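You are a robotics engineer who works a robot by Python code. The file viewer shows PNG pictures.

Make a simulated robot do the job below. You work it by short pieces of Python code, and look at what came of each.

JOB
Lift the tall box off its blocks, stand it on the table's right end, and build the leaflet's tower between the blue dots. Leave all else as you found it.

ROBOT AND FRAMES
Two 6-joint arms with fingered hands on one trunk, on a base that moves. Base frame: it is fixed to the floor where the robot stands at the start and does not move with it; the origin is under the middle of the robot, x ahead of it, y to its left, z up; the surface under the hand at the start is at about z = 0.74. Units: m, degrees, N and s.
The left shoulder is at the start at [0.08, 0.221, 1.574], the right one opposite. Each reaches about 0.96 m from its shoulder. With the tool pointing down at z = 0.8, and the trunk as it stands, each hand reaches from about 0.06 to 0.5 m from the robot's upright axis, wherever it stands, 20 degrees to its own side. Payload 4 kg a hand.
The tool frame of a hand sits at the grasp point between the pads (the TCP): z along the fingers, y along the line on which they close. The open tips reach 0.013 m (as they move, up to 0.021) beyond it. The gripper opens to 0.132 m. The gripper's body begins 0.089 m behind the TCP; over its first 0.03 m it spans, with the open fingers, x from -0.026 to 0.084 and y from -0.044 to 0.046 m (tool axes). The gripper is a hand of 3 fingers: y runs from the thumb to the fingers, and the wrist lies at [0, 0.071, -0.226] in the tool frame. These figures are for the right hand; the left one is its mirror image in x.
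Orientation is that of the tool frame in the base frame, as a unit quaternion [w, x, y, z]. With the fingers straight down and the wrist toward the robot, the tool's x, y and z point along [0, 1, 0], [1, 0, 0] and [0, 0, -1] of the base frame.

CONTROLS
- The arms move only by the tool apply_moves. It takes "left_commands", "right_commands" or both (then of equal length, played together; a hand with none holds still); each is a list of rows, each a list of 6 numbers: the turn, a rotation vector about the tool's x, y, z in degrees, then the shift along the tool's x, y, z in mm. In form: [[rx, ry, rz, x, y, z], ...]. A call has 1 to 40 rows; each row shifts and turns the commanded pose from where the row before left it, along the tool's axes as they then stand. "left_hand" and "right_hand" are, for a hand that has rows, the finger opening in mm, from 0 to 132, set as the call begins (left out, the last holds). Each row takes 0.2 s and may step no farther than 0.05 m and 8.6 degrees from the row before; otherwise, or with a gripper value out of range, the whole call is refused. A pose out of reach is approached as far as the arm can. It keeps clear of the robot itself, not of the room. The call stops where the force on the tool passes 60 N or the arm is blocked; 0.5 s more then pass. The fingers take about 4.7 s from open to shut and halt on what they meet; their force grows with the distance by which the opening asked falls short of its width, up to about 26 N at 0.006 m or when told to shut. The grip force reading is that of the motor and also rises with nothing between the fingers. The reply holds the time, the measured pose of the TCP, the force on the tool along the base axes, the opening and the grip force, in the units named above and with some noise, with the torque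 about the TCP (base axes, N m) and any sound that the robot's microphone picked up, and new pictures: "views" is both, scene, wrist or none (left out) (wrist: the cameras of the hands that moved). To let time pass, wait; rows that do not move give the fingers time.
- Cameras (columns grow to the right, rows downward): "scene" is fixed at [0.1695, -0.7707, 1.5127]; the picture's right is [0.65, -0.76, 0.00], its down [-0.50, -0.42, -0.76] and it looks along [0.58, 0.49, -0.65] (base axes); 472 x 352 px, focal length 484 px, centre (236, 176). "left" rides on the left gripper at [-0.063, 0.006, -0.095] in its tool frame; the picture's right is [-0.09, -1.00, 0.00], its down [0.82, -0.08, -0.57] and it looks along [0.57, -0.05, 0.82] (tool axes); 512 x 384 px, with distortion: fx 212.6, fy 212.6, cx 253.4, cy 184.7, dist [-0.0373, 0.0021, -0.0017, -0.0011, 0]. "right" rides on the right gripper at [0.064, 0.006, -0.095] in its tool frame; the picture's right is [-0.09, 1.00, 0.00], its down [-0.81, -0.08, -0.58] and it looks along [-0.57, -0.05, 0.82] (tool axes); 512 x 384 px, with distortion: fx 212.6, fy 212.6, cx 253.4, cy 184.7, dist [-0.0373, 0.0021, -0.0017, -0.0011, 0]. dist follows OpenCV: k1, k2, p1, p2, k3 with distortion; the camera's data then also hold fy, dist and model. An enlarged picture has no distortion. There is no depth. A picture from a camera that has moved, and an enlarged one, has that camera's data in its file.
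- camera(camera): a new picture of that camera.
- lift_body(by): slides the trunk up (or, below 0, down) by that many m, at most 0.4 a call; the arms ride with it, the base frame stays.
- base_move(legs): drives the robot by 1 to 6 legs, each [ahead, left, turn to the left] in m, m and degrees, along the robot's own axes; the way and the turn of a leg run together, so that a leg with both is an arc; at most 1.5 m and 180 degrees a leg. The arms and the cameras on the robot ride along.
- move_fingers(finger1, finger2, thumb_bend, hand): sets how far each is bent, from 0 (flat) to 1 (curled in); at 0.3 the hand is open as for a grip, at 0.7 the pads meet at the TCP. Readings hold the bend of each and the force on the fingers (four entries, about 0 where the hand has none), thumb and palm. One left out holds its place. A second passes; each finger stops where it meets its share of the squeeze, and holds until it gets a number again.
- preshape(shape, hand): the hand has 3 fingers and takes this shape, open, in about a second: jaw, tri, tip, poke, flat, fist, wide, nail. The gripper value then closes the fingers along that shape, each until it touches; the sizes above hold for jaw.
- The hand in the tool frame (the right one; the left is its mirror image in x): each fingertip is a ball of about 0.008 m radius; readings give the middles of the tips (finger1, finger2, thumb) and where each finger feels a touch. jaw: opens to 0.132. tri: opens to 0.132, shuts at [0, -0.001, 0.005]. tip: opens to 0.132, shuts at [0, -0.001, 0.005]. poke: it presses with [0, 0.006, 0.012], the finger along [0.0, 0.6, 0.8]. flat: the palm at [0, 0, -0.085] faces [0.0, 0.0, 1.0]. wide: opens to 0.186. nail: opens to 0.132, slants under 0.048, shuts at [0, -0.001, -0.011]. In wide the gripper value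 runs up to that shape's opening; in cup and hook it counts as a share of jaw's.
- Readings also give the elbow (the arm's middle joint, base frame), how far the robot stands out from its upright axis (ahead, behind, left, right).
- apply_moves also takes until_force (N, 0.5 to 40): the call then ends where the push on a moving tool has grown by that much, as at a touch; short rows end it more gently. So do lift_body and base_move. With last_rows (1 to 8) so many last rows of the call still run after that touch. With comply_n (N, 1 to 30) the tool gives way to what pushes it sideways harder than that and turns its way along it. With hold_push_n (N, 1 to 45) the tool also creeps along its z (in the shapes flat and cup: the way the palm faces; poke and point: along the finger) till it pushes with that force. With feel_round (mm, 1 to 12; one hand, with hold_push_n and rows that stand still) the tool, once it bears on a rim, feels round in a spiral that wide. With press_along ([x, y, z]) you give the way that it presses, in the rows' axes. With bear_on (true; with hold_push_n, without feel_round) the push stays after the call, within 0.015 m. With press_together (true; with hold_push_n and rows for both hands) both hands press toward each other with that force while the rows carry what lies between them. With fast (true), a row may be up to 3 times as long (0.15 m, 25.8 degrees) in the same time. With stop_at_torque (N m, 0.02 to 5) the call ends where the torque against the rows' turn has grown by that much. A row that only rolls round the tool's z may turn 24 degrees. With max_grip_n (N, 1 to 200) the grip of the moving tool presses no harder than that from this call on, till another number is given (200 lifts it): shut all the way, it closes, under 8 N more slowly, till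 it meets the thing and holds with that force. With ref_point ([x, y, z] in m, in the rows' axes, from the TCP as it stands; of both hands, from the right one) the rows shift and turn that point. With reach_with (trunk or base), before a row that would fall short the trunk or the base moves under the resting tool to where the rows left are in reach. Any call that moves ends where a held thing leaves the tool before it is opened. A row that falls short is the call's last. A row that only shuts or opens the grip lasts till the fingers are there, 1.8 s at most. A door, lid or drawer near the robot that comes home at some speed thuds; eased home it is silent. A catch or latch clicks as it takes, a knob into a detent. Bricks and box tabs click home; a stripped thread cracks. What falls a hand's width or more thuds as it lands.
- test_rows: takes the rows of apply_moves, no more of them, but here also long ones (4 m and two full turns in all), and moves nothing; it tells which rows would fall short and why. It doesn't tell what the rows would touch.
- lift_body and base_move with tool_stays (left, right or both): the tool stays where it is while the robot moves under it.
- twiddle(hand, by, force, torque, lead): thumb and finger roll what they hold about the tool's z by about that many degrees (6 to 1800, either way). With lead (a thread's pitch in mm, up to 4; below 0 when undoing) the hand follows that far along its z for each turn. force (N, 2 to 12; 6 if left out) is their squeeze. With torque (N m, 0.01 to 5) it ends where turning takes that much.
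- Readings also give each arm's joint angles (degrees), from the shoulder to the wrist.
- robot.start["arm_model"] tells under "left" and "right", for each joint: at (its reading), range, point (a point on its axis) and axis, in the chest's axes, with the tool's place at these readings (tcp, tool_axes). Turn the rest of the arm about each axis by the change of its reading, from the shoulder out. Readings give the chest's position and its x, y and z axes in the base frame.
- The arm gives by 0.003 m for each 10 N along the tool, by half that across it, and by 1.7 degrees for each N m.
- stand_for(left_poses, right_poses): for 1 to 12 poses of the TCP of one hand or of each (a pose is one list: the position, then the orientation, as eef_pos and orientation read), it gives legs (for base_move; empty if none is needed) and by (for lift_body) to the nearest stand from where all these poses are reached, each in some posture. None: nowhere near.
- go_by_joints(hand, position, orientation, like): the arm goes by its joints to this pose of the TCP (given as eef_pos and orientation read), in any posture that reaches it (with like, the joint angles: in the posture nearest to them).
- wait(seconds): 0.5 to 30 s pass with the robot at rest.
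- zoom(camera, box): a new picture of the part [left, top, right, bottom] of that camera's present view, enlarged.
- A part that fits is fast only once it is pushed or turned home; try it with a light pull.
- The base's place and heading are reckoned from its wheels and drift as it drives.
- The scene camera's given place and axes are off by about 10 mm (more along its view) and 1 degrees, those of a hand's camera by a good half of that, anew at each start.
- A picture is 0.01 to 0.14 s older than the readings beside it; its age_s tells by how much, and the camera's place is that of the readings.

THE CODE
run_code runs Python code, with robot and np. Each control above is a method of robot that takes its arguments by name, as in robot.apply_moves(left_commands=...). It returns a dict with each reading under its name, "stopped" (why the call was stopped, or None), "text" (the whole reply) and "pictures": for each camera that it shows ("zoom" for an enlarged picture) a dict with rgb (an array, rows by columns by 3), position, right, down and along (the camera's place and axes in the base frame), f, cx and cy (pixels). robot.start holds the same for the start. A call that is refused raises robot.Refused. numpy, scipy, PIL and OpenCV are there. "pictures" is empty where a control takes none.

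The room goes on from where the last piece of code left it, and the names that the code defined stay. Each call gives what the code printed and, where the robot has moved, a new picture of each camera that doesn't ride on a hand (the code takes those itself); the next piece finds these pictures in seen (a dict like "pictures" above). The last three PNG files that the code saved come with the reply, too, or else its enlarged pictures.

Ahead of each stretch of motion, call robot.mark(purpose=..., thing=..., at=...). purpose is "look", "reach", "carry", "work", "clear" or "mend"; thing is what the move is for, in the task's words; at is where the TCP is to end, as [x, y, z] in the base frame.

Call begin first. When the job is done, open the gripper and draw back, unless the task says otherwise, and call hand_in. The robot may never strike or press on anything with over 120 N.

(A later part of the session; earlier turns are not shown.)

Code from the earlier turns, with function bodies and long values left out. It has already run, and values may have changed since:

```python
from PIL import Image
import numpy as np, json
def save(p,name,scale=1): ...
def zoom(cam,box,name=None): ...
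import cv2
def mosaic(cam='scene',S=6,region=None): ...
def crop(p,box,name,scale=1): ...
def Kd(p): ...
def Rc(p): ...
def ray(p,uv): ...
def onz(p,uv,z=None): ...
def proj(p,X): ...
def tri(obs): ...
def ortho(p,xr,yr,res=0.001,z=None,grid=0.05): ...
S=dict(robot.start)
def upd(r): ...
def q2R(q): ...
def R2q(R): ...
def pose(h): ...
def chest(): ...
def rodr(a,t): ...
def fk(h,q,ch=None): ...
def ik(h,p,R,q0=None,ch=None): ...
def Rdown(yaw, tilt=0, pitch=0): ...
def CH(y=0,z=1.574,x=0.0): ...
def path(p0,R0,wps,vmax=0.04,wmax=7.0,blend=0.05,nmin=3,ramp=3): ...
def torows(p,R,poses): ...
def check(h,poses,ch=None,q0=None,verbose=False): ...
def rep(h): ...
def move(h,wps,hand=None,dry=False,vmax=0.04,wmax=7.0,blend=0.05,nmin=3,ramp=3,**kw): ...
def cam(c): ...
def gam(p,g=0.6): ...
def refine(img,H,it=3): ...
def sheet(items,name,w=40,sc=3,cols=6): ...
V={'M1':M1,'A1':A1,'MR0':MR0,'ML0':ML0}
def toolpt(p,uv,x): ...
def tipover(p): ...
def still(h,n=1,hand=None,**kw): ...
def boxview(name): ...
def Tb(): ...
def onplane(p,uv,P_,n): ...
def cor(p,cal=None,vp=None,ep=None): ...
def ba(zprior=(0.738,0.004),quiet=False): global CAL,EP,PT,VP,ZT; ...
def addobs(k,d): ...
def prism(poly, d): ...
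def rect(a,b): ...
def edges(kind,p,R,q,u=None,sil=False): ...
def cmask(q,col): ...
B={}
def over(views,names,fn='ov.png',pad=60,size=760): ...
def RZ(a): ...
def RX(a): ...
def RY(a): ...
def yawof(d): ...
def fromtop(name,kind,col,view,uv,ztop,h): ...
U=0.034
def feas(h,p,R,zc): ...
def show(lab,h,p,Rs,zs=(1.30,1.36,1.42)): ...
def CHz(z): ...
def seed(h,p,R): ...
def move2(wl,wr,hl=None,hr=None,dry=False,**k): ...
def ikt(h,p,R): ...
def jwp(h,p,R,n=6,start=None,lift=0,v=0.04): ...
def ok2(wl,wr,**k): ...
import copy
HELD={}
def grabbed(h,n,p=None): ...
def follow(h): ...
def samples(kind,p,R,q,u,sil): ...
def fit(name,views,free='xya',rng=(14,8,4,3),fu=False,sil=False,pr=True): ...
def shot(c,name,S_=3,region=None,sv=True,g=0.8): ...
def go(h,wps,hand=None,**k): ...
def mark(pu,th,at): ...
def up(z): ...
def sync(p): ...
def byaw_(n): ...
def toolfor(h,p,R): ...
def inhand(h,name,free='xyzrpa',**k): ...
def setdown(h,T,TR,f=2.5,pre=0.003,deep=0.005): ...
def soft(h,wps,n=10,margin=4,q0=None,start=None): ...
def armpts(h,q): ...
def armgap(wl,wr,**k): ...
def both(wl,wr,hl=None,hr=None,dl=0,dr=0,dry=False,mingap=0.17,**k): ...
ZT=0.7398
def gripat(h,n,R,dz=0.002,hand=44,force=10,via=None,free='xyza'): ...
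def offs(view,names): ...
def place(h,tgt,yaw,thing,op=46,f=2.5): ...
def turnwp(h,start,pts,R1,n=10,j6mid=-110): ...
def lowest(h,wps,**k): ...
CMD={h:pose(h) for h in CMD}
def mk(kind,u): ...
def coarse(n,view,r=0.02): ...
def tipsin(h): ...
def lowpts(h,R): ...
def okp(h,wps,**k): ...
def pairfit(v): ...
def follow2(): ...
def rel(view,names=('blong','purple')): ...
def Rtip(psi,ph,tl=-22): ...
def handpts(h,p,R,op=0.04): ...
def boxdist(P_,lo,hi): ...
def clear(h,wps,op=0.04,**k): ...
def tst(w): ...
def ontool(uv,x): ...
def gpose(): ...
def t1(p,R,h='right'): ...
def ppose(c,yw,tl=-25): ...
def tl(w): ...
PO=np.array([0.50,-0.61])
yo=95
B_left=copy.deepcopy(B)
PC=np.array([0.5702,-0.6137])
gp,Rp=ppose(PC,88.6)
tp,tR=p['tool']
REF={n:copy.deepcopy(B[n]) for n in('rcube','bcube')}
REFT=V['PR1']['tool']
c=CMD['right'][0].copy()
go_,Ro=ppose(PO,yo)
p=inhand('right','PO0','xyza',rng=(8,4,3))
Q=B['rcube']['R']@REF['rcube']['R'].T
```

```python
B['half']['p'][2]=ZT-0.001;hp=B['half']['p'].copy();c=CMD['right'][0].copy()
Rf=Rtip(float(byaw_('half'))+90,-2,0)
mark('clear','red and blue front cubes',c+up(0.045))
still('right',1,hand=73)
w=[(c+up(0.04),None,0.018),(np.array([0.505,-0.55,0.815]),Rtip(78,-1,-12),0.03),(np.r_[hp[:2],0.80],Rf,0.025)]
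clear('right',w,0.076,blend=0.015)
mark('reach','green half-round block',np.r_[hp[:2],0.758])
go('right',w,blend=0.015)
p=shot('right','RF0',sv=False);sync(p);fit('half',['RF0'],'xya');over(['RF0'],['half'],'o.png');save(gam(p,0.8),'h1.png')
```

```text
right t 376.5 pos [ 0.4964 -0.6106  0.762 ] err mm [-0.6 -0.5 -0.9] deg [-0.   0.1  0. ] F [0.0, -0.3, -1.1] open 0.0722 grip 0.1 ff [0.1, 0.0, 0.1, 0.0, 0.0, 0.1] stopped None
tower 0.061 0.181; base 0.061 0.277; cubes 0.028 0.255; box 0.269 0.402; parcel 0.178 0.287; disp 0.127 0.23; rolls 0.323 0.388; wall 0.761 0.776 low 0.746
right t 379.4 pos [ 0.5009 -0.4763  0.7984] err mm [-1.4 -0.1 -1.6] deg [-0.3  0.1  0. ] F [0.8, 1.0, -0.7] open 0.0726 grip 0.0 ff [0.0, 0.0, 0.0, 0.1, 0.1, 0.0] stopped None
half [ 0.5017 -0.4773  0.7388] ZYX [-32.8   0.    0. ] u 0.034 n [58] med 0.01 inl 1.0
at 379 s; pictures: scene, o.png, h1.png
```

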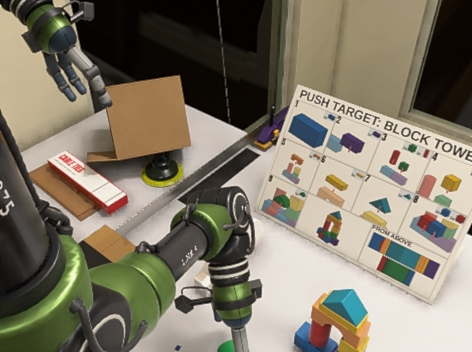

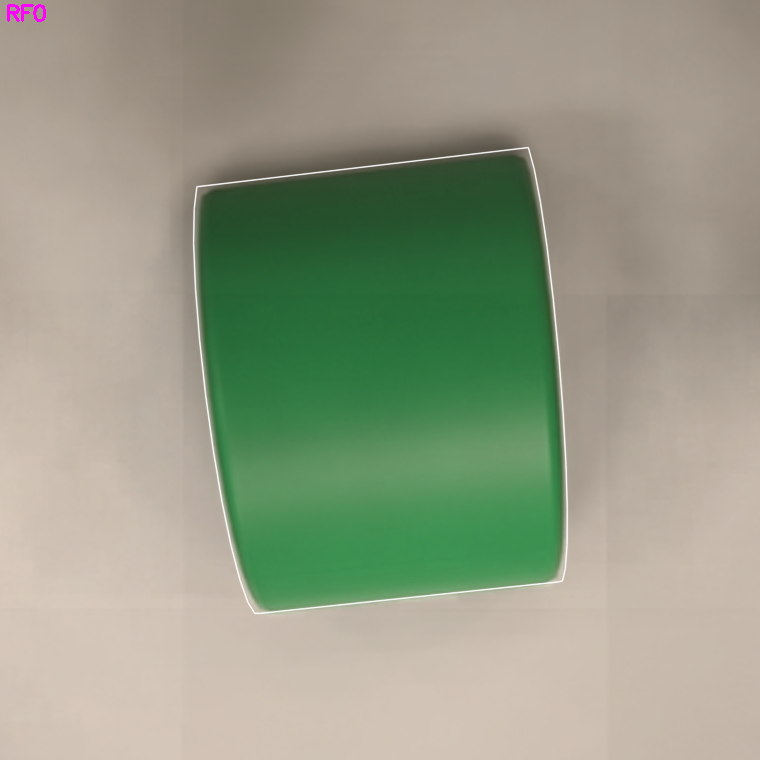

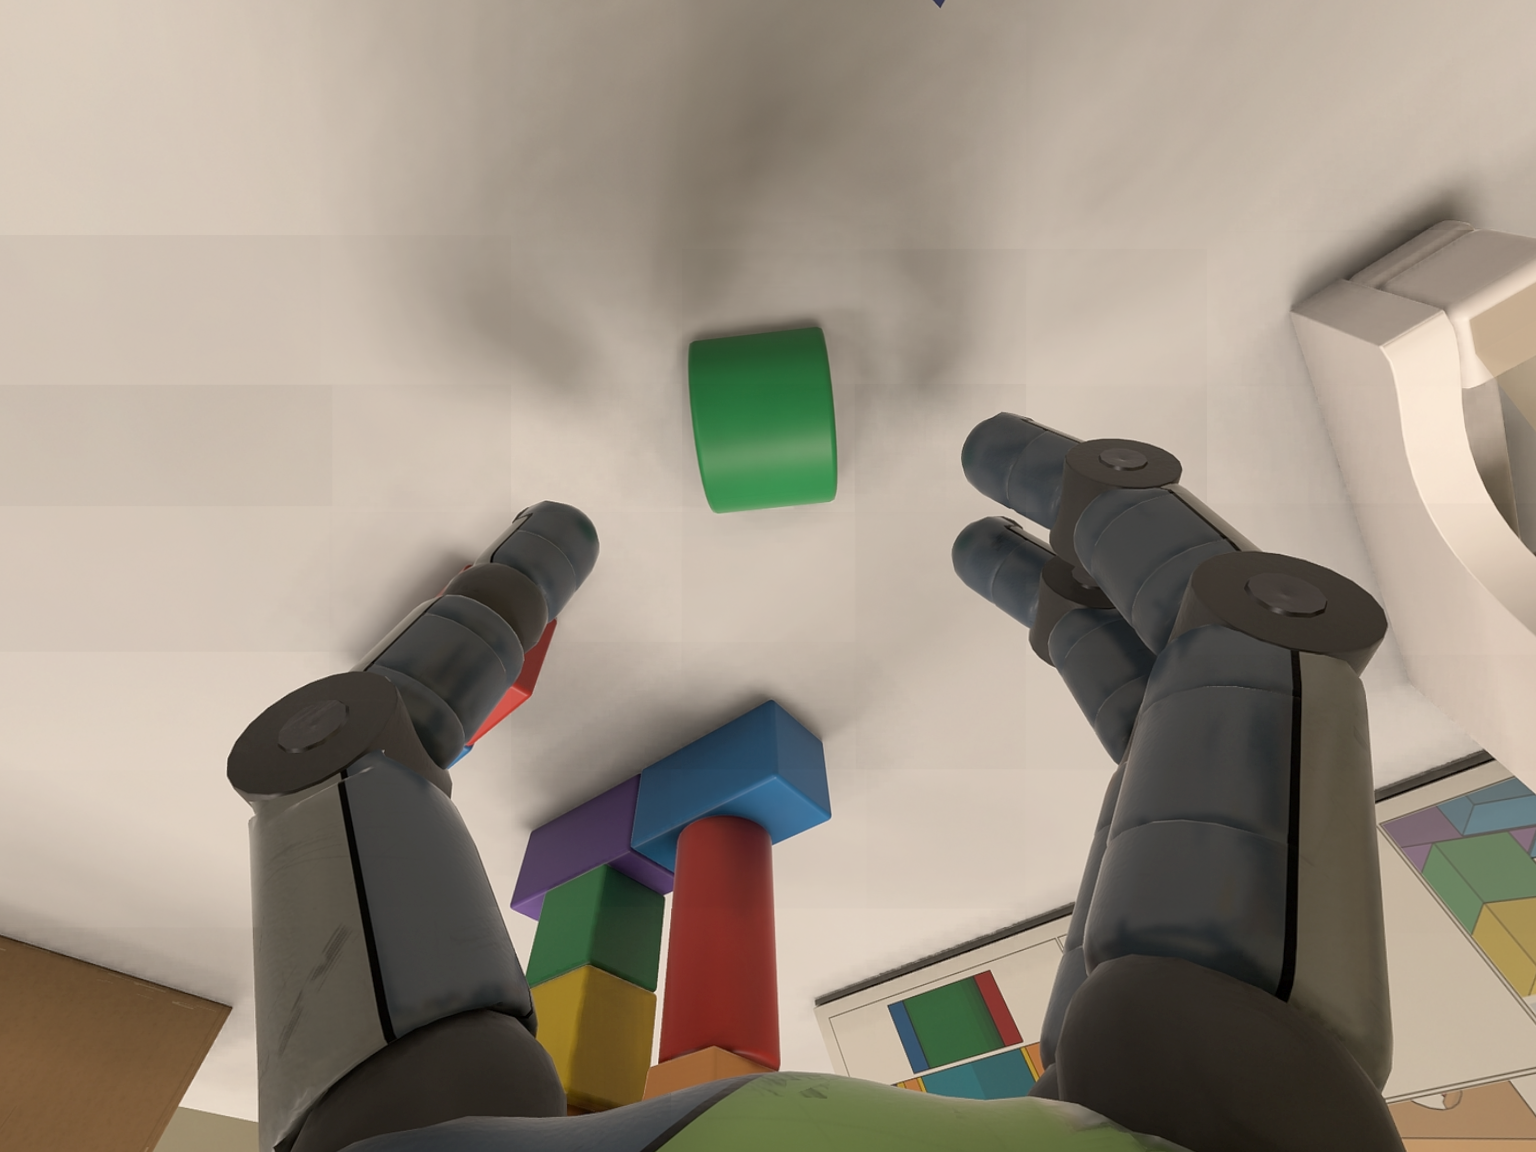

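```python
ps=shot('scene','X',S_=6,sv=False);crop(ps,(1050,1300,2350,2112),'c.png')
for n in('tri','plank'):
    b=copy.deepcopy(B[n]);print(b['p']);fit(n,['X'],'xya');B[n]=b
over(['X'],['tri','plank','arch'],'o.png')
```

```text
[ 0.6056 -0.6148  0.9041]
tri [ 0.6045 -0.6162  0.9041] ZYX [-92.2   0.    0. ] u 0.034 n [169] med 0.31 inl 0.85
[ 0.6061 -0.6144  0.8843]
plank [ 0.605  -0.6149  0.8843] ZYX [-91.1   0.    0. ] u 0.034 n [108] med 0.27 inl 1.0
at 379 s; pictures: c.png, o.png
```

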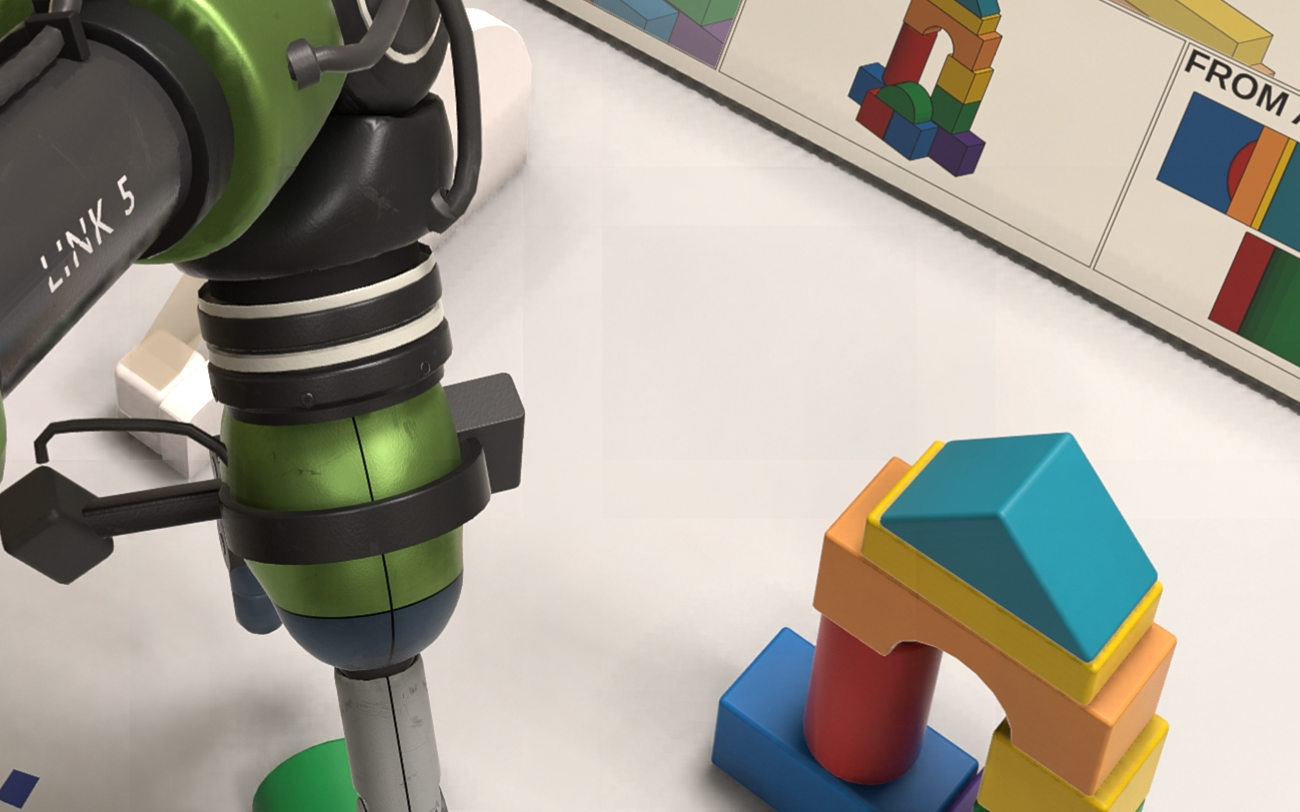

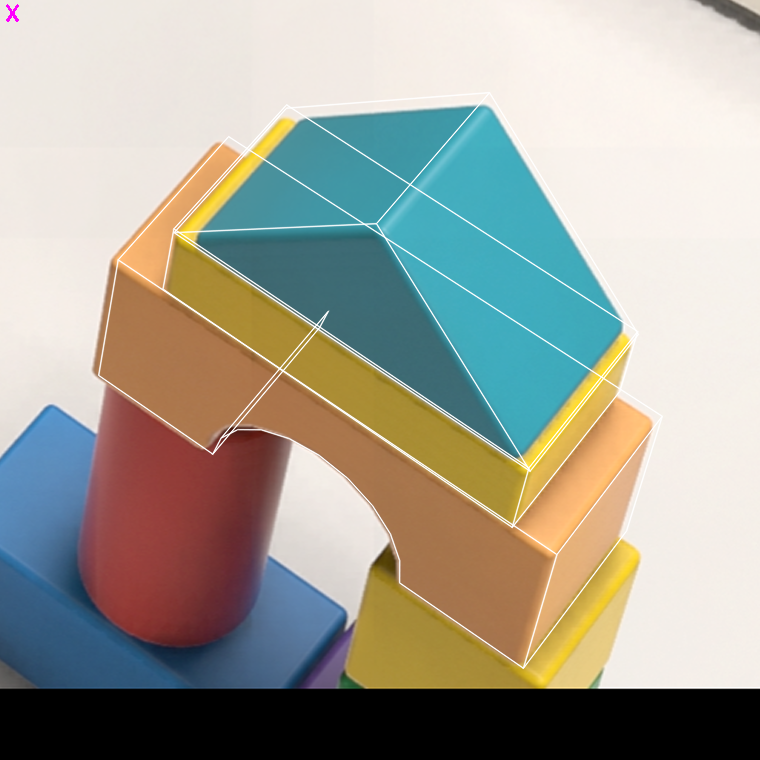

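```python
fit('half',['RF0','PO0'],'xya',rng=(8,4,3))
Rf=Rtip(float(byaw_('half'))+90,-3.5,0);g=np.r_[B['half']['p'][:2],0.7588]
mark('reach','green half-round block',g)
go('right',[(g+up(0.012),Rf,0.014),(g,None,0.006)],hand=44,blend=0.005)
still('right',1,hand=0,max_grip_n=8);print(S['right_fingertips'],S.get('right_touch'))
grabbed('right','half');p=inhand('right','RF1','xyza');tipsin('right')
over(['RF1'],['half'],'o.png')
PO2=(B['rcube']['p']+B['bcube']['p'])/2;yo2=float(byaw_('rcube'));print(PO2,yo2)
T,TR=toolfor('right',np.r_[PO2[:2],B['half']['p'][2]+U],RZ(yo2-90))
c=CMD['right'][0]
w=[(c+up(0.04),None,0.018),(T+[0,0.02,0.018],TR,0.03),(T+up(0.010),TR,0.012)]
move('right',w,dry=True,blend=0.015);clear('right',w,0.036,blend=0.015)
```

```text
half [ 0.5018 -0.4772  0.7388] ZYX [-32.5   0.    0. ] u 0.034 n [58, 12] med 0.24 inl 0.88
right t 381.2 pos [ 0.5012 -0.4784  0.7573] err mm [-0.6 -1.2 -1.5] deg [0.3 0.2 0. ] F [-0.2, 0.4, -0.7] open 0.0446 grip 0.1 ff [0.0, 0.0, 0.0, 0.0, 0.0, 0.1] stopped None
right t 382.6 pos [ 0.5013 -0.4784  0.7572] err mm [-0.5 -1.2 -1.6] deg [0.3 0.2 0. ] F [0.1, -0.3, -0.2] open 0.0323 grip 8.2 ff [3.5, 3.5, 0.0, 0.1, 7.0, 0.0] stopped None
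[[0.0122, 0.0227, 0.0053], [-0.0125, 0.0221, 0.0053], [-0.0006, -0.0243, 0.0027]] [[0.0105, 0.0172, 0.0051], [-0.0123, 0.0164, 0.0036], [0.0, -0.0174, 0.004]]
in hand [ 0.1  0.1 18.4] [176.4   0.3 180. ]
half [ 0.5021 -0.4784  0.7376] ZYX [-32.6   0.    0. ] u 0.034 n [53] med 0.22 inl 1.0
in hand [-0.4 -1.1 20.1] [ 176.4    0.3 -180. ]
tips in block frame [[-12.5, 22.8, 16.3], [12.2, 22.2, 16.1], [0.3, -24.3, 15.9]]
[ 0.5042 -0.6096  0.7556] 4.675185346662548
15 rows; worst 0.0 [ -16.   -4.    0.   66.  -23. -109.  -40.] [ 14.  -0.   0.  76. -10. -94. -17.] maxstep [3. 1. 0. 4. 2. 3. 3.]
every row is in reach
right fingertips at the last pose, as now bent (base frame): [[0.526, -0.594, 0.799], [0.528, -0.618, 0.799], [0.48, -0.61, 0.798]]
tower 0.029 0.108; base 0.048 0.253; cubes 0.02 0.258; box 0.291 0.354; parcel 0.187 0.266; disp 0.143 0.207; rolls 0.33 0.378; wall 0.772 0.783 low 0.747
at 383 s; pictures: scene, o.png
```

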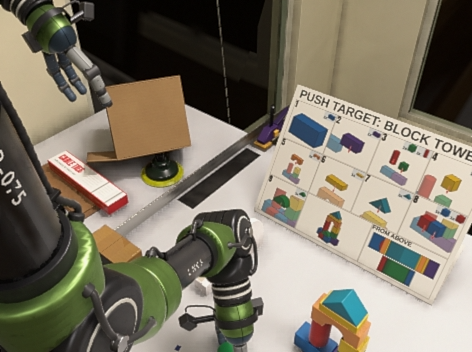

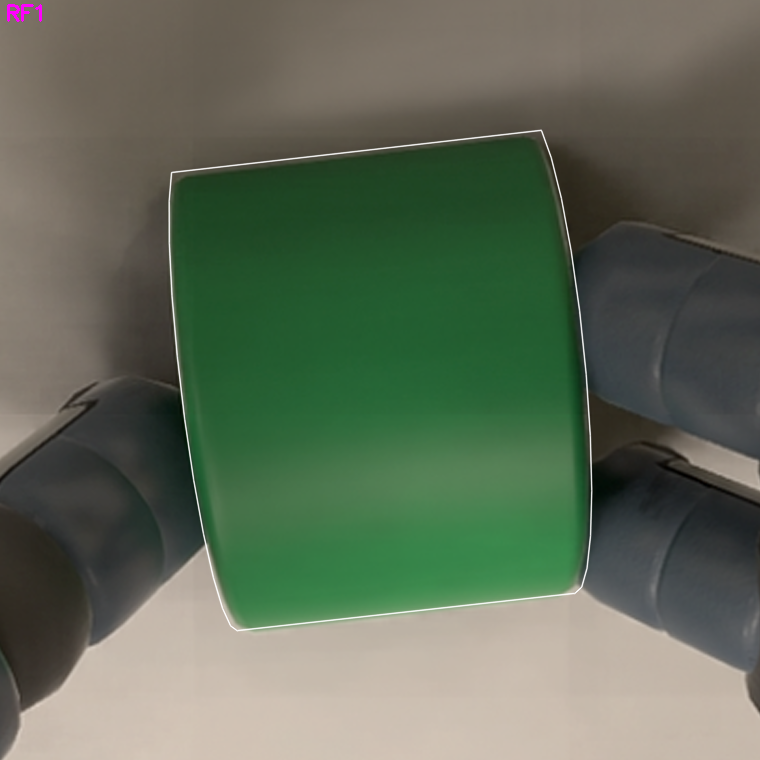

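```python
w=[(c+[0,-0.01,0.045],None,0.018),(T+[0,0.02,0.018],TR,0.03),(T+up(0.008),TR,0.012)]
mark('carry','green half-round block',T)
go('right',w,blend=0.015)
p=inhand('right','RF2','xyza',rng=(8,4,3))
for n in('rcube','bcube'):print(n,B[n]['p'])
keep=copy.deepcopy(B)
fit('rcube',['RF2'],'xyza')
over(['RF2'],['half','rcube','bcube'],'o.png');save(gam(p,0.8),'h1.png')
```

```text
right t 385.9 pos [ 0.5041 -0.6083  0.8012] err mm [0.2 1.  1.5] deg [ 0.2 -0.1  0. ] F [-0.9, -0.1, 0.9] open 0.0317 grip 7.9 ff [3.4, 3.4, 0.1, 0.1, 6.9, 0.0] stopped None
half [ 0.5039 -0.608   0.7819] ZYX [-85.1   0.2   0.1] u 0.034 n [53] med 0.17 inl 0.9
in hand [-0.2 -1.  19.3] [176.4   0.3 179.8]
rcube [ 0.5015 -0.5923  0.756 ]
bcube [ 0.5068 -0.6268  0.7551]
rcube [ 0.4981 -0.594   0.7532] ZYX [ 4.2 -0.4  0.5] u 0.034 n [75] med 0.15 inl 0.99
at 386 s; pictures: scene, o.png, h1.png
```

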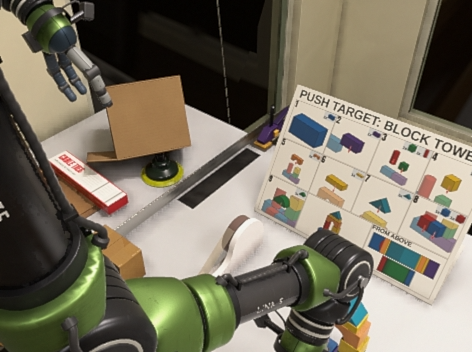

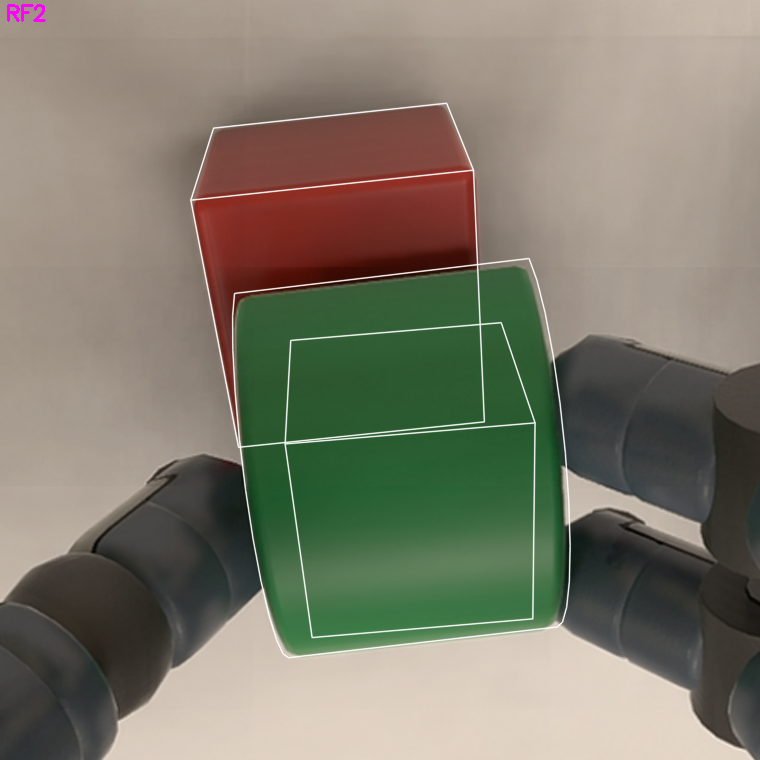

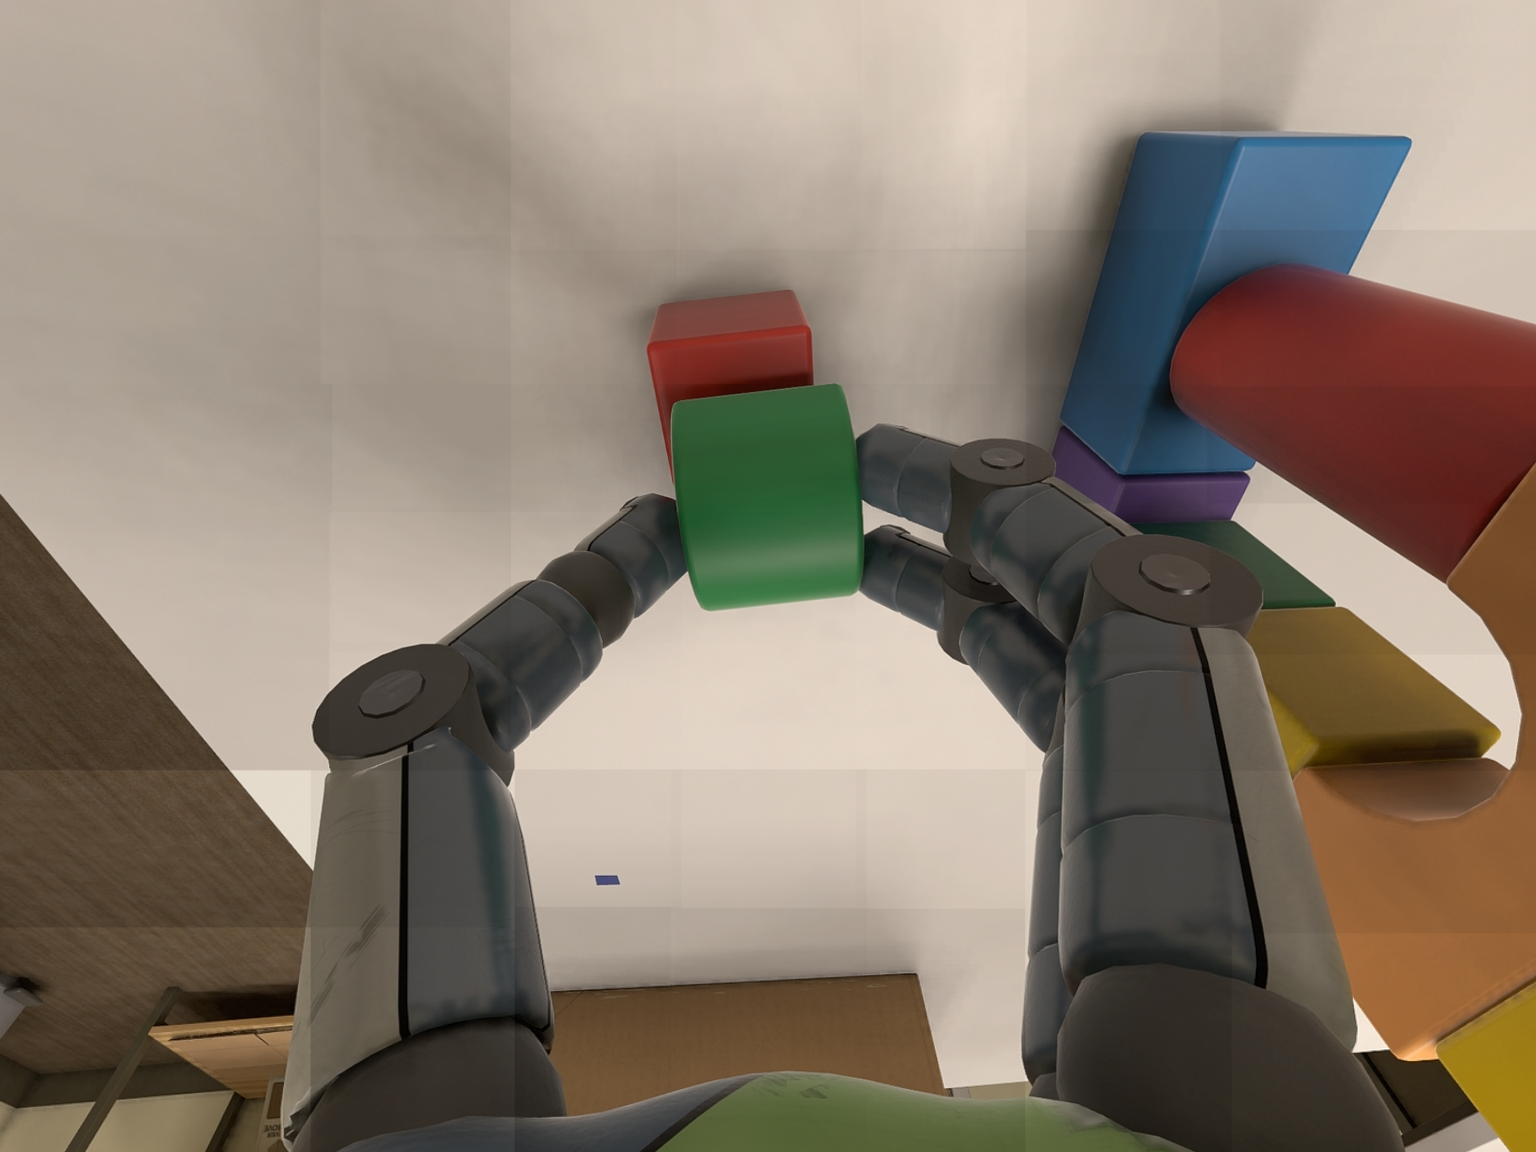

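```python
tgt=np.array([0.4995,-0.6106]);Q=RZ((4.3-90)-float(byaw_('half')))
T=np.r_[tgt,0]+Q@(CMD['right'][0]-B['half']['p']);T[2]=0.7574+U
setdown('right',T,Q@CMD['right'][1],f=2.0,pre=0.003,deep=0.004)
p=inhand('right','RF3','xyza',rng=(8,4,3));fit('rcube',['RF3'],'xyza',rng=(8,4,3))
print('half in red cube frame mm',((B['half']['p']-B['rcube']['p'])@RZ(float(byaw_('rcube')))*1000).round(1))
over(['RF3'],['half','rcube'],'o.png')
```

```text
right t 387.7 pos [ 0.5    -0.61    0.7917] err mm [0.7 0.6 4.3] deg [-0.1 -0.   0.2] F [-0.5, -0.1, -1.0] open 0.0316 grip 7.8 ff [3.8, 3.6, 0.1, 0.1, 7.3, 0.1] stopped stopped in row 6 (right hand): the force on the tool changed by as much as was asked; the commanded pose now lies on the row's line, as far along as the tool got
half [ 0.4999 -0.6096  0.7742] ZYX [-86.5   0.1   0.1] u 0.034 n [46] med 0.27 inl 0.91
in hand [ 0.3 -0.9 17.7] [ 176.4    0.4 -179.2]
rcube [ 0.4991 -0.5928  0.7537] ZYX [ 4.4 -0.4  0.5] u 0.034 n [62] med 0.24 inl 0.99
half in red cube frame mm [ -0.5 -16.8  20.4]
at 388 s; pictures: scene, o.png
```

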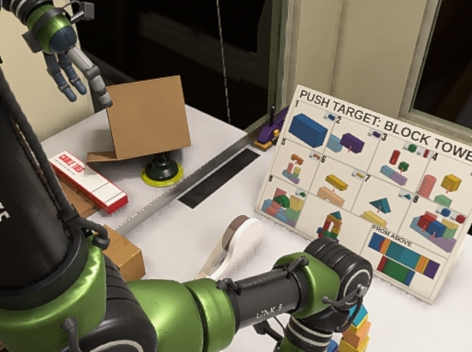

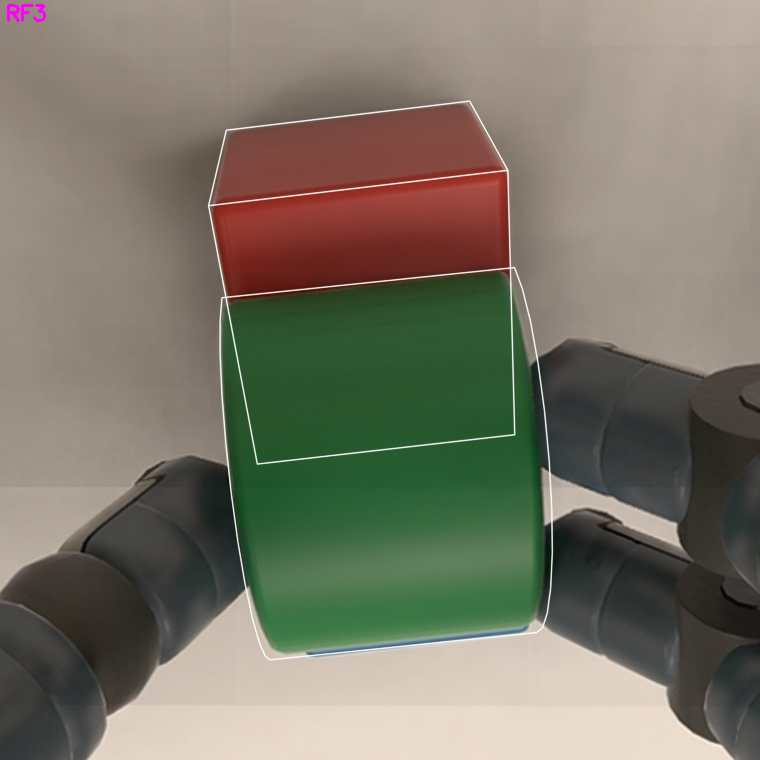

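```python
HELD.pop('right',None);c=CMD['right'][0].copy()
gq,Rq=V['PO0']['tool'];gq=gq.copy();Rq=Rdown(94.6,-25);print(gq)
w=[(c+[-0.001,0,0.022],None,0.012),(np.array([0.488,-0.61,0.822]),Rtip(45,-2,-8),0.02),(gq+[-0.004,0,0.035],Rq,0.02)]
clear('right',w,0.085,blend=0.008);move('right',w,dry=True,blend=0.008)
assert okp('right',w,blend=0.008)
mark('clear','green half-round block',w[0][0])
still('right',1,hand=46)
mark('reach','red and blue front cubes with the half-round on top',gq)
go('right',w,hand=82,blend=0.008)
p=shot('right','PQ0',sv=False);sync(p)
B['rcube']=copy.deepcopy(keep['rcube']);B['bcube']=copy.deepcopy(keep['bcube'])
for n in('rcube','bcube'):B[n]['R']=RZ(float(byaw_(n)));fit(n,['PQ0'],'xyza')
B['half']['p']=(B['rcube']['p']+B['bcube']['p'])/2+up(0.017);B['half']['R']=RZ(-85.5);fit('half',['PQ0'],'xya',rng=(8,4,3))
over(['PQ0'],['half','rcube','bcube'],'o.png');save(gam(p,0.8),'h1.png')
```

```text
[ 0.497  -0.6101  0.7629]
tower 0.02 0.103; base 0.03 0.253; cubes 0.012 0.251; box 0.266 0.351; parcel 0.298 0.363; disp 0.227 0.309; rolls 0.435 0.479; wall 0.872 0.883 low 0.777
18 rows; worst 0.0 [   3.  -24.    0.   72.  -52. -109.  -61.] [ 14.  -0.   0.  89. -11. -44. -19.] maxstep [2. 2. 0. 2. 4. 8. 4.]
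every row is in reach
right fingertips at the last pose, as now bent (base frame): [[0.482, -0.589, 0.788], [0.504, -0.587, 0.798], [0.496, -0.635, 0.794]]
right t 388.9 pos [ 0.5002 -0.6101  0.7916] err mm [ 0.5 -0.1 -0.3] deg [0. 0. 0.] F [-0.5, -0.1, 0.4] open 0.0462 grip 0.0 ff [0.0, 0.0, 0.0, 0.0, 0.1, 0.1] stopped None
right t 392.9 pos [ 0.4919 -0.6095  0.7983] err mm [-1.1  0.6  0.4] deg [-0.  -0.1 -0.3] F [0.8, -0.1, -0.2] open 0.0807 grip 0.0 ff [0.0, 0.0, 0.0, 0.0, 0.0, 0.0] stopped None
rcube [ 0.4995 -0.5921  0.7562] ZYX [4.4 0.  0. ] u 0.034 n [89] med 0.03 inl 0.97
bcube [ 0.5062 -0.6267  0.7536] ZYX [-176.5    0.     0. ] u 0.034 n [90] med 0.16 inl 0.91
half [ 0.5026 -0.6103  0.7719] ZYX [-84.8   0.    0. ] u 0.034 n [68] med 0.35 inl 0.89
at 393 s; pictures: scene, o.png, h1.png
```

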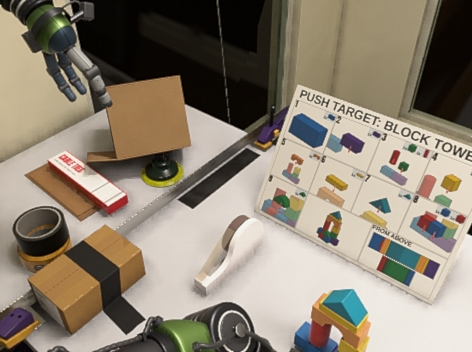

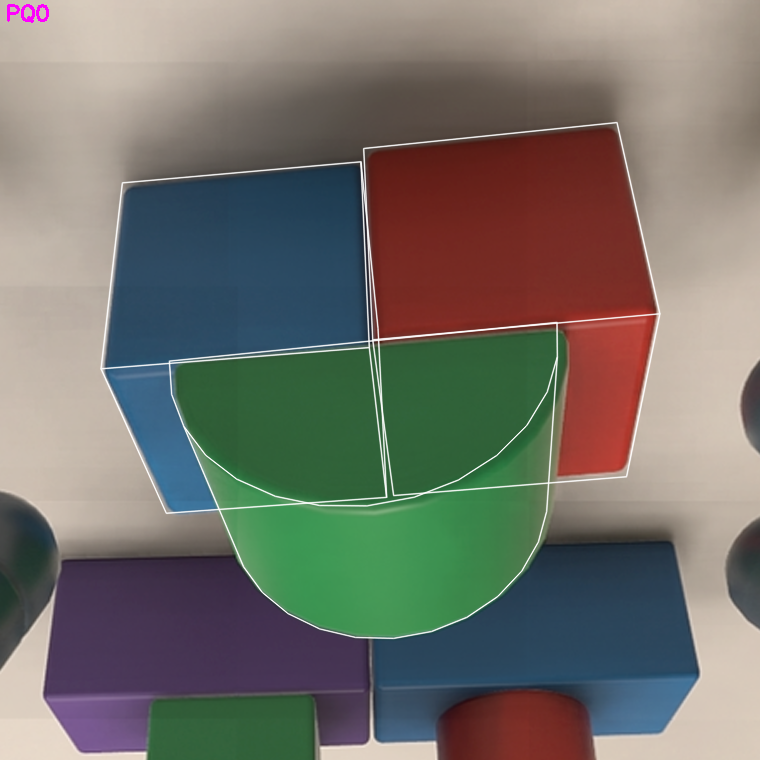

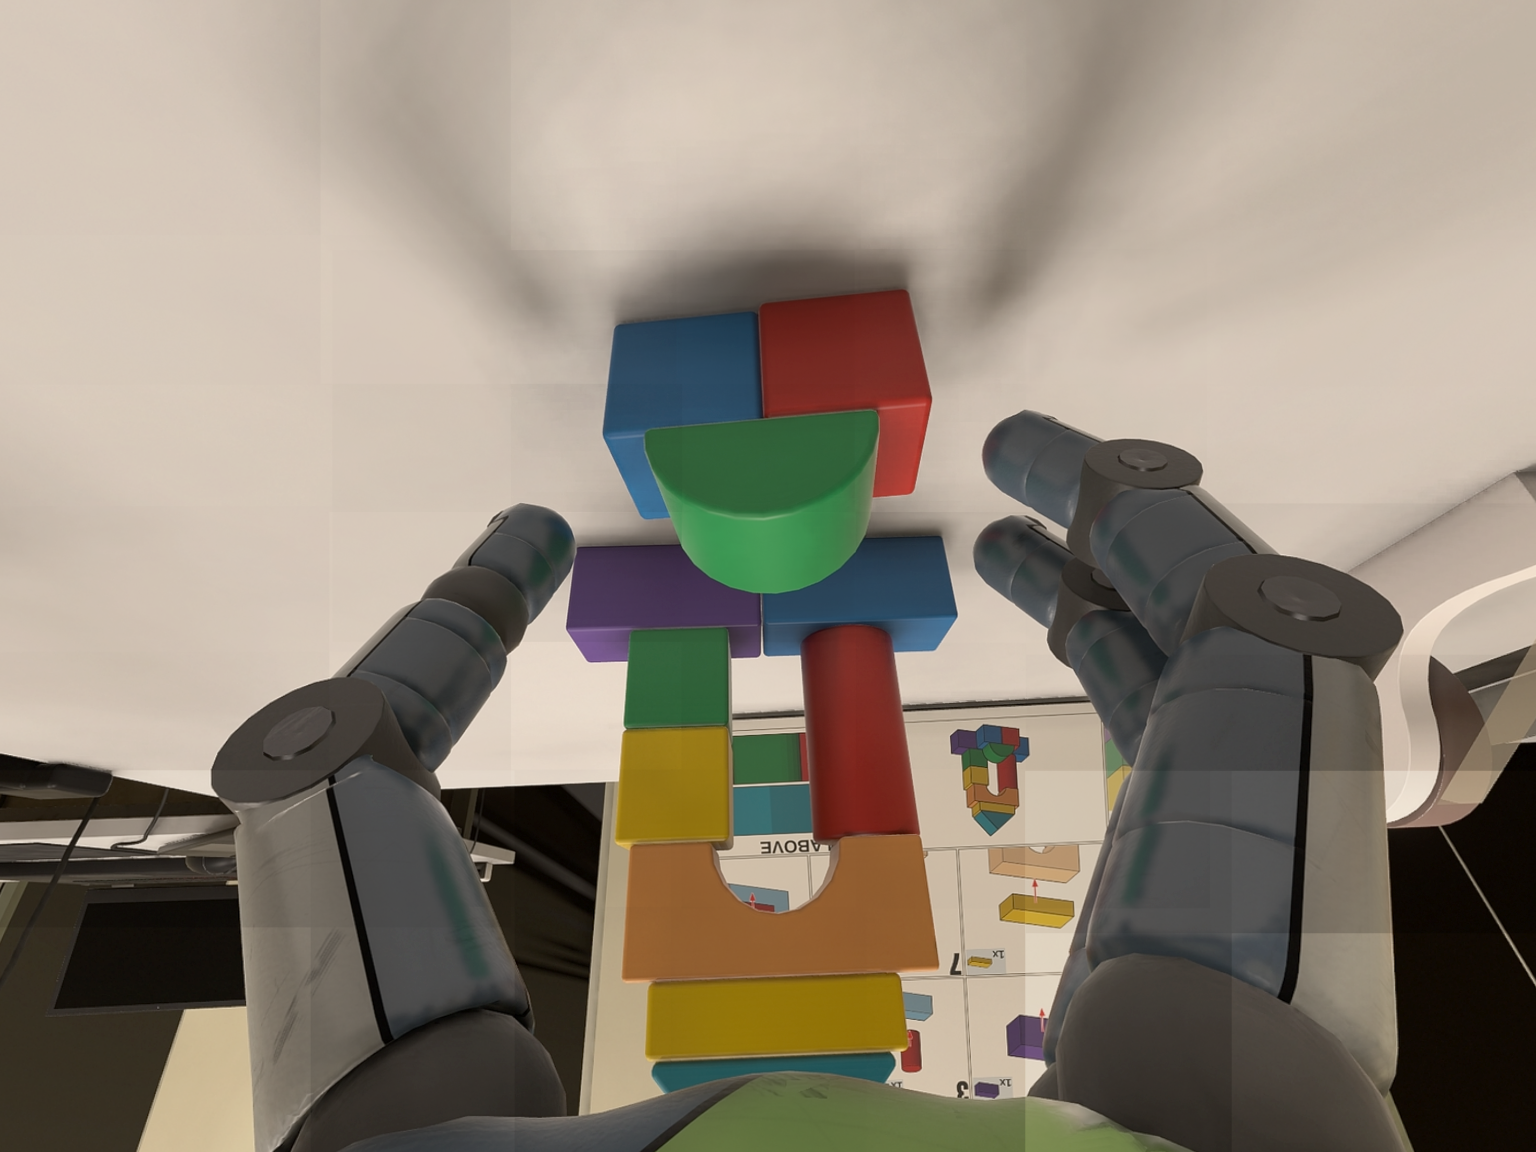

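```python
g=gq+[-0.0012,0,-0.0003]
go('right',[(g+up(0.01),Rq,0.014),(g,None,0.006)],blend=0.004)
still('right',1,hand=0,max_grip_n=8);print(S['right_fingertips'],S.get('right_touch'))
grabbed('right','rcube');p=inhand('right','PQ1','xyza',rng=(8,4,3));save(gam(p,0.8),'h1.png')
T,TR=toolfor('right',REF['rcube']['p'],REF['rcube']['R']);print(T,REFT[0],yawof(TR),yawof(REFT[1]))
```

```text
right t 394.8 pos [ 0.4955 -0.6116  0.7628] err mm [-0.3 -1.5  0.2] deg [-0.1  0.   0.2] F [-0.5, 0.2, -0.4] open 0.0807 grip 0.1 ff [0.0, 0.0, 0.1, 0.1, 0.0, 0.0] stopped None
right t 399.9 pos [ 0.4956 -0.6116  0.7627] err mm [-0.2 -1.5  0.1] deg [-0.1  0.   0.2] F [0.1, 0.3, -1.2] open 0.0634 grip 8.2 ff [3.7, 3.9, 0.1, 0.0, 7.8, 0.0] stopped None
[[0.0124, 0.0401, 0.0057], [-0.0117, 0.04, 0.0046], [-0.0001, -0.0395, 0.0042]] [[0.0115, 0.0341, 0.0052], [-0.0113, 0.0344, 0.0051], [-0.0007, -0.0339, 0.0041]]
in hand [-2.3 19.1  8.2] [ 180.   -25.  -179.6]
rcube [ 0.4992 -0.5934  0.7565] ZYX [4.3 0.  0. ] u 0.034 n [78] med 0.03 inl 1.0
in hand [-1.5 17.3  8. ] [ 179.9  -25.  -179.4]
[ 0.566  -0.6134  0.7628] [ 0.5646 -0.6132  0.7633] [179.0769  89.0475  -1.0875] [178.7527  88.671   -1.7109]
at 407 s; pictures: scene, h1.png
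```

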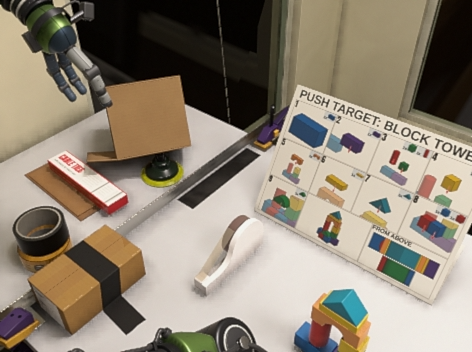

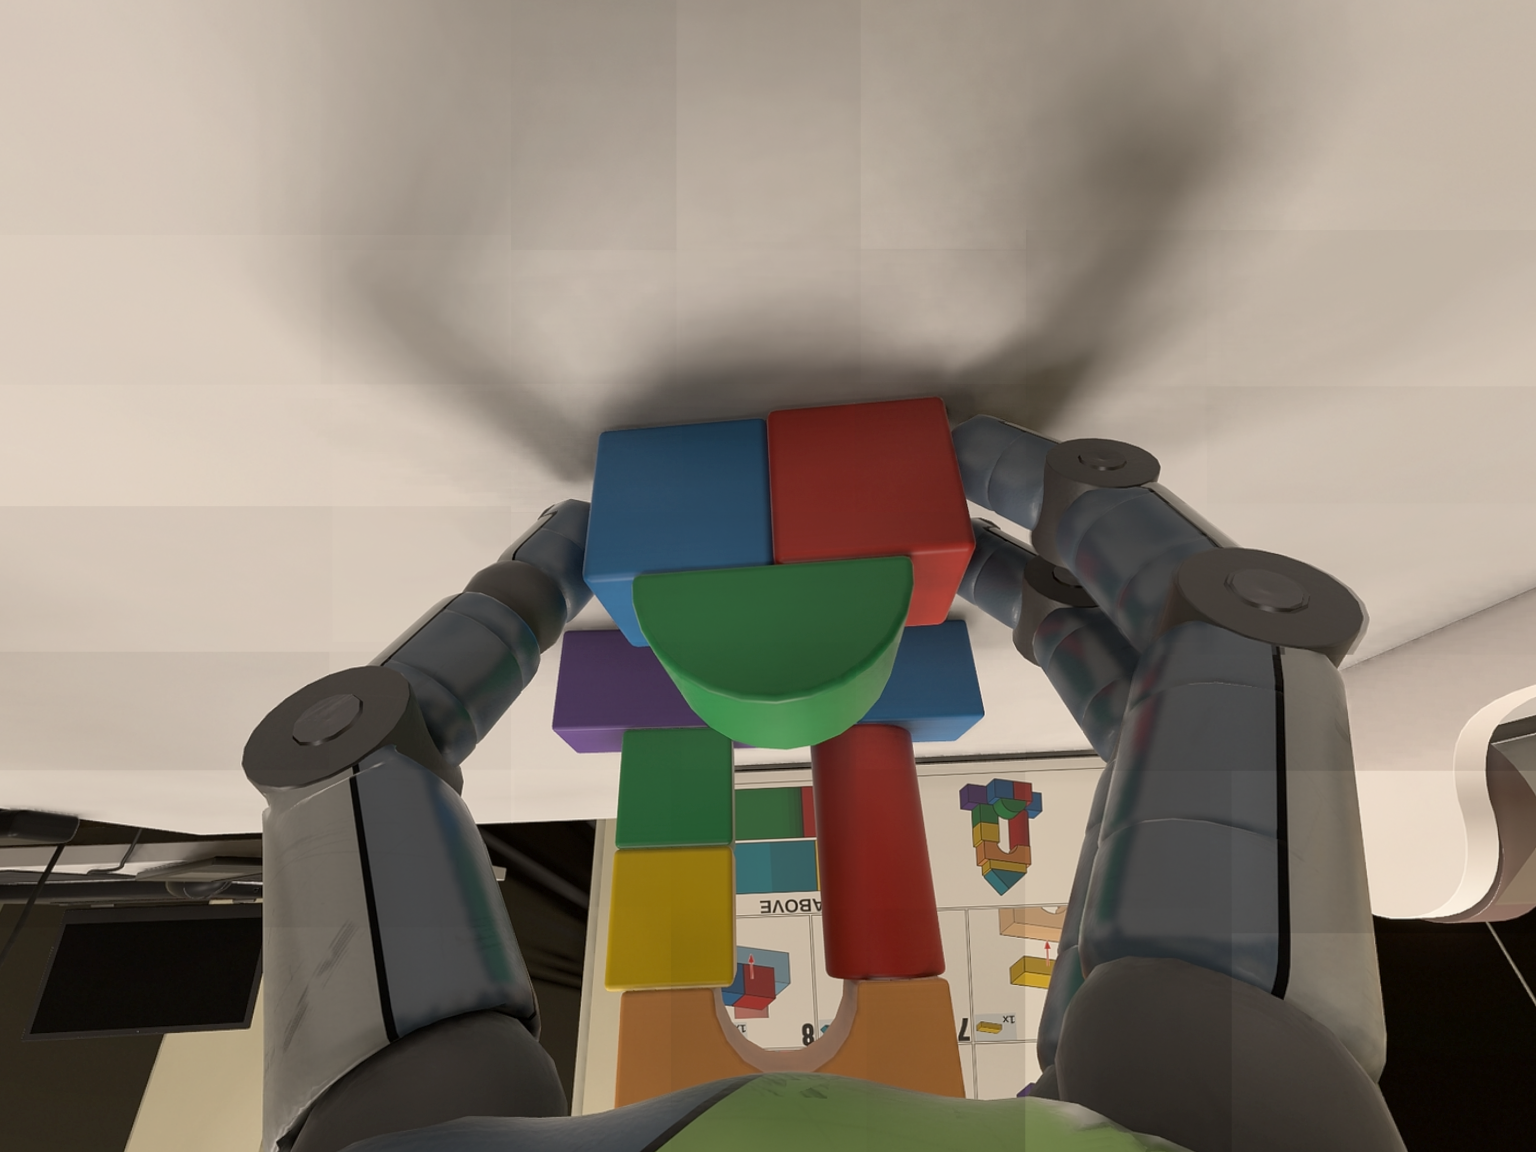

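```python
T=np.array([0.5651,-0.6133,0.7631]);TR=Rdown(88.9,-25);c=CMD['right'][0].copy()
mark('carry','red and blue front cubes with the half-round on top',T)
go('right',[(c+[0.005,0,0.003],None,0.005),(T+[-0.02,0,0.003],TR,0.013),(T+[-0.005,0,0.003],TR,0.007)],blend=0.003)
p=inhand('right','PQ2','xyza',rng=(8,4,3));save(gam(p,0.8),'h1.png')
def rect(view,X0=0.5905):
    q=cor(V[view]);ys=np.arange(-0.67,-0.555,0.0002);zs=np.arange(0.812,0.850,0.0002);Y,Z=np.meshgrid(ys,zs)
    uv=proj(q,np.c_[np.full(Y.size,X0),Y.ravel(),Z.ravel()]).astype(np.float32)-0.5
    return cv2.remap(q['rgb'].astype(np.uint8),uv[:,0].reshape(Y.shape),uv[:,1].reshape(Y.shape),cv2.INTER_LINEAR),ys,zs
def edges(view):
    im,ys,zs=rect(view);f=im.astype(float);ye=(f[...,0]+f[...,1])/2-f[...,2]*2
    a=ye[40:90].mean(0);m=np.where(a>a.max()/2)[0];m=m[m<260];re=(f[...,0]-1.6*f[...,1])[40:90].mean(0);k=np.where(re>re.max()/4)[0]
    return np.array([ys[m[0]],ys[m[-1]],ys[k[0]],ys[k[-1]]])
print(edges('PR1'),edges('PQ2'))
Image.fromarray(np.vstack([rect('PR1')[0],rect('PQ2')[0]])).resize((1150,760)).save('o.png')
```

```text
right t 410.3 pos [ 0.5598 -0.614   0.766 ] err mm [-0.3 -0.7 -0.1] deg [-0.   0.   0.3] F [0.1, -0.7, 0.5] open 0.0634 grip 8.1 ff [4.0, 4.2, 0.1, 0.1, 8.1, 0.1] stopped None
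rcube [ 0.5655 -0.5967  0.7593] ZYX [-1.2  0.   0.1] u 0.034 n [80] med 0.05 inl 0.98
in hand [-1.6 16.9  8.2] [ 179.9  -25.  -179.5]
[-0.6576 -0.6244 -0.5986 -0.5694] [-0.6582 -0.625  -0.5988 -0.5698]
at 418 s; pictures: scene, h1.png, o.png
```

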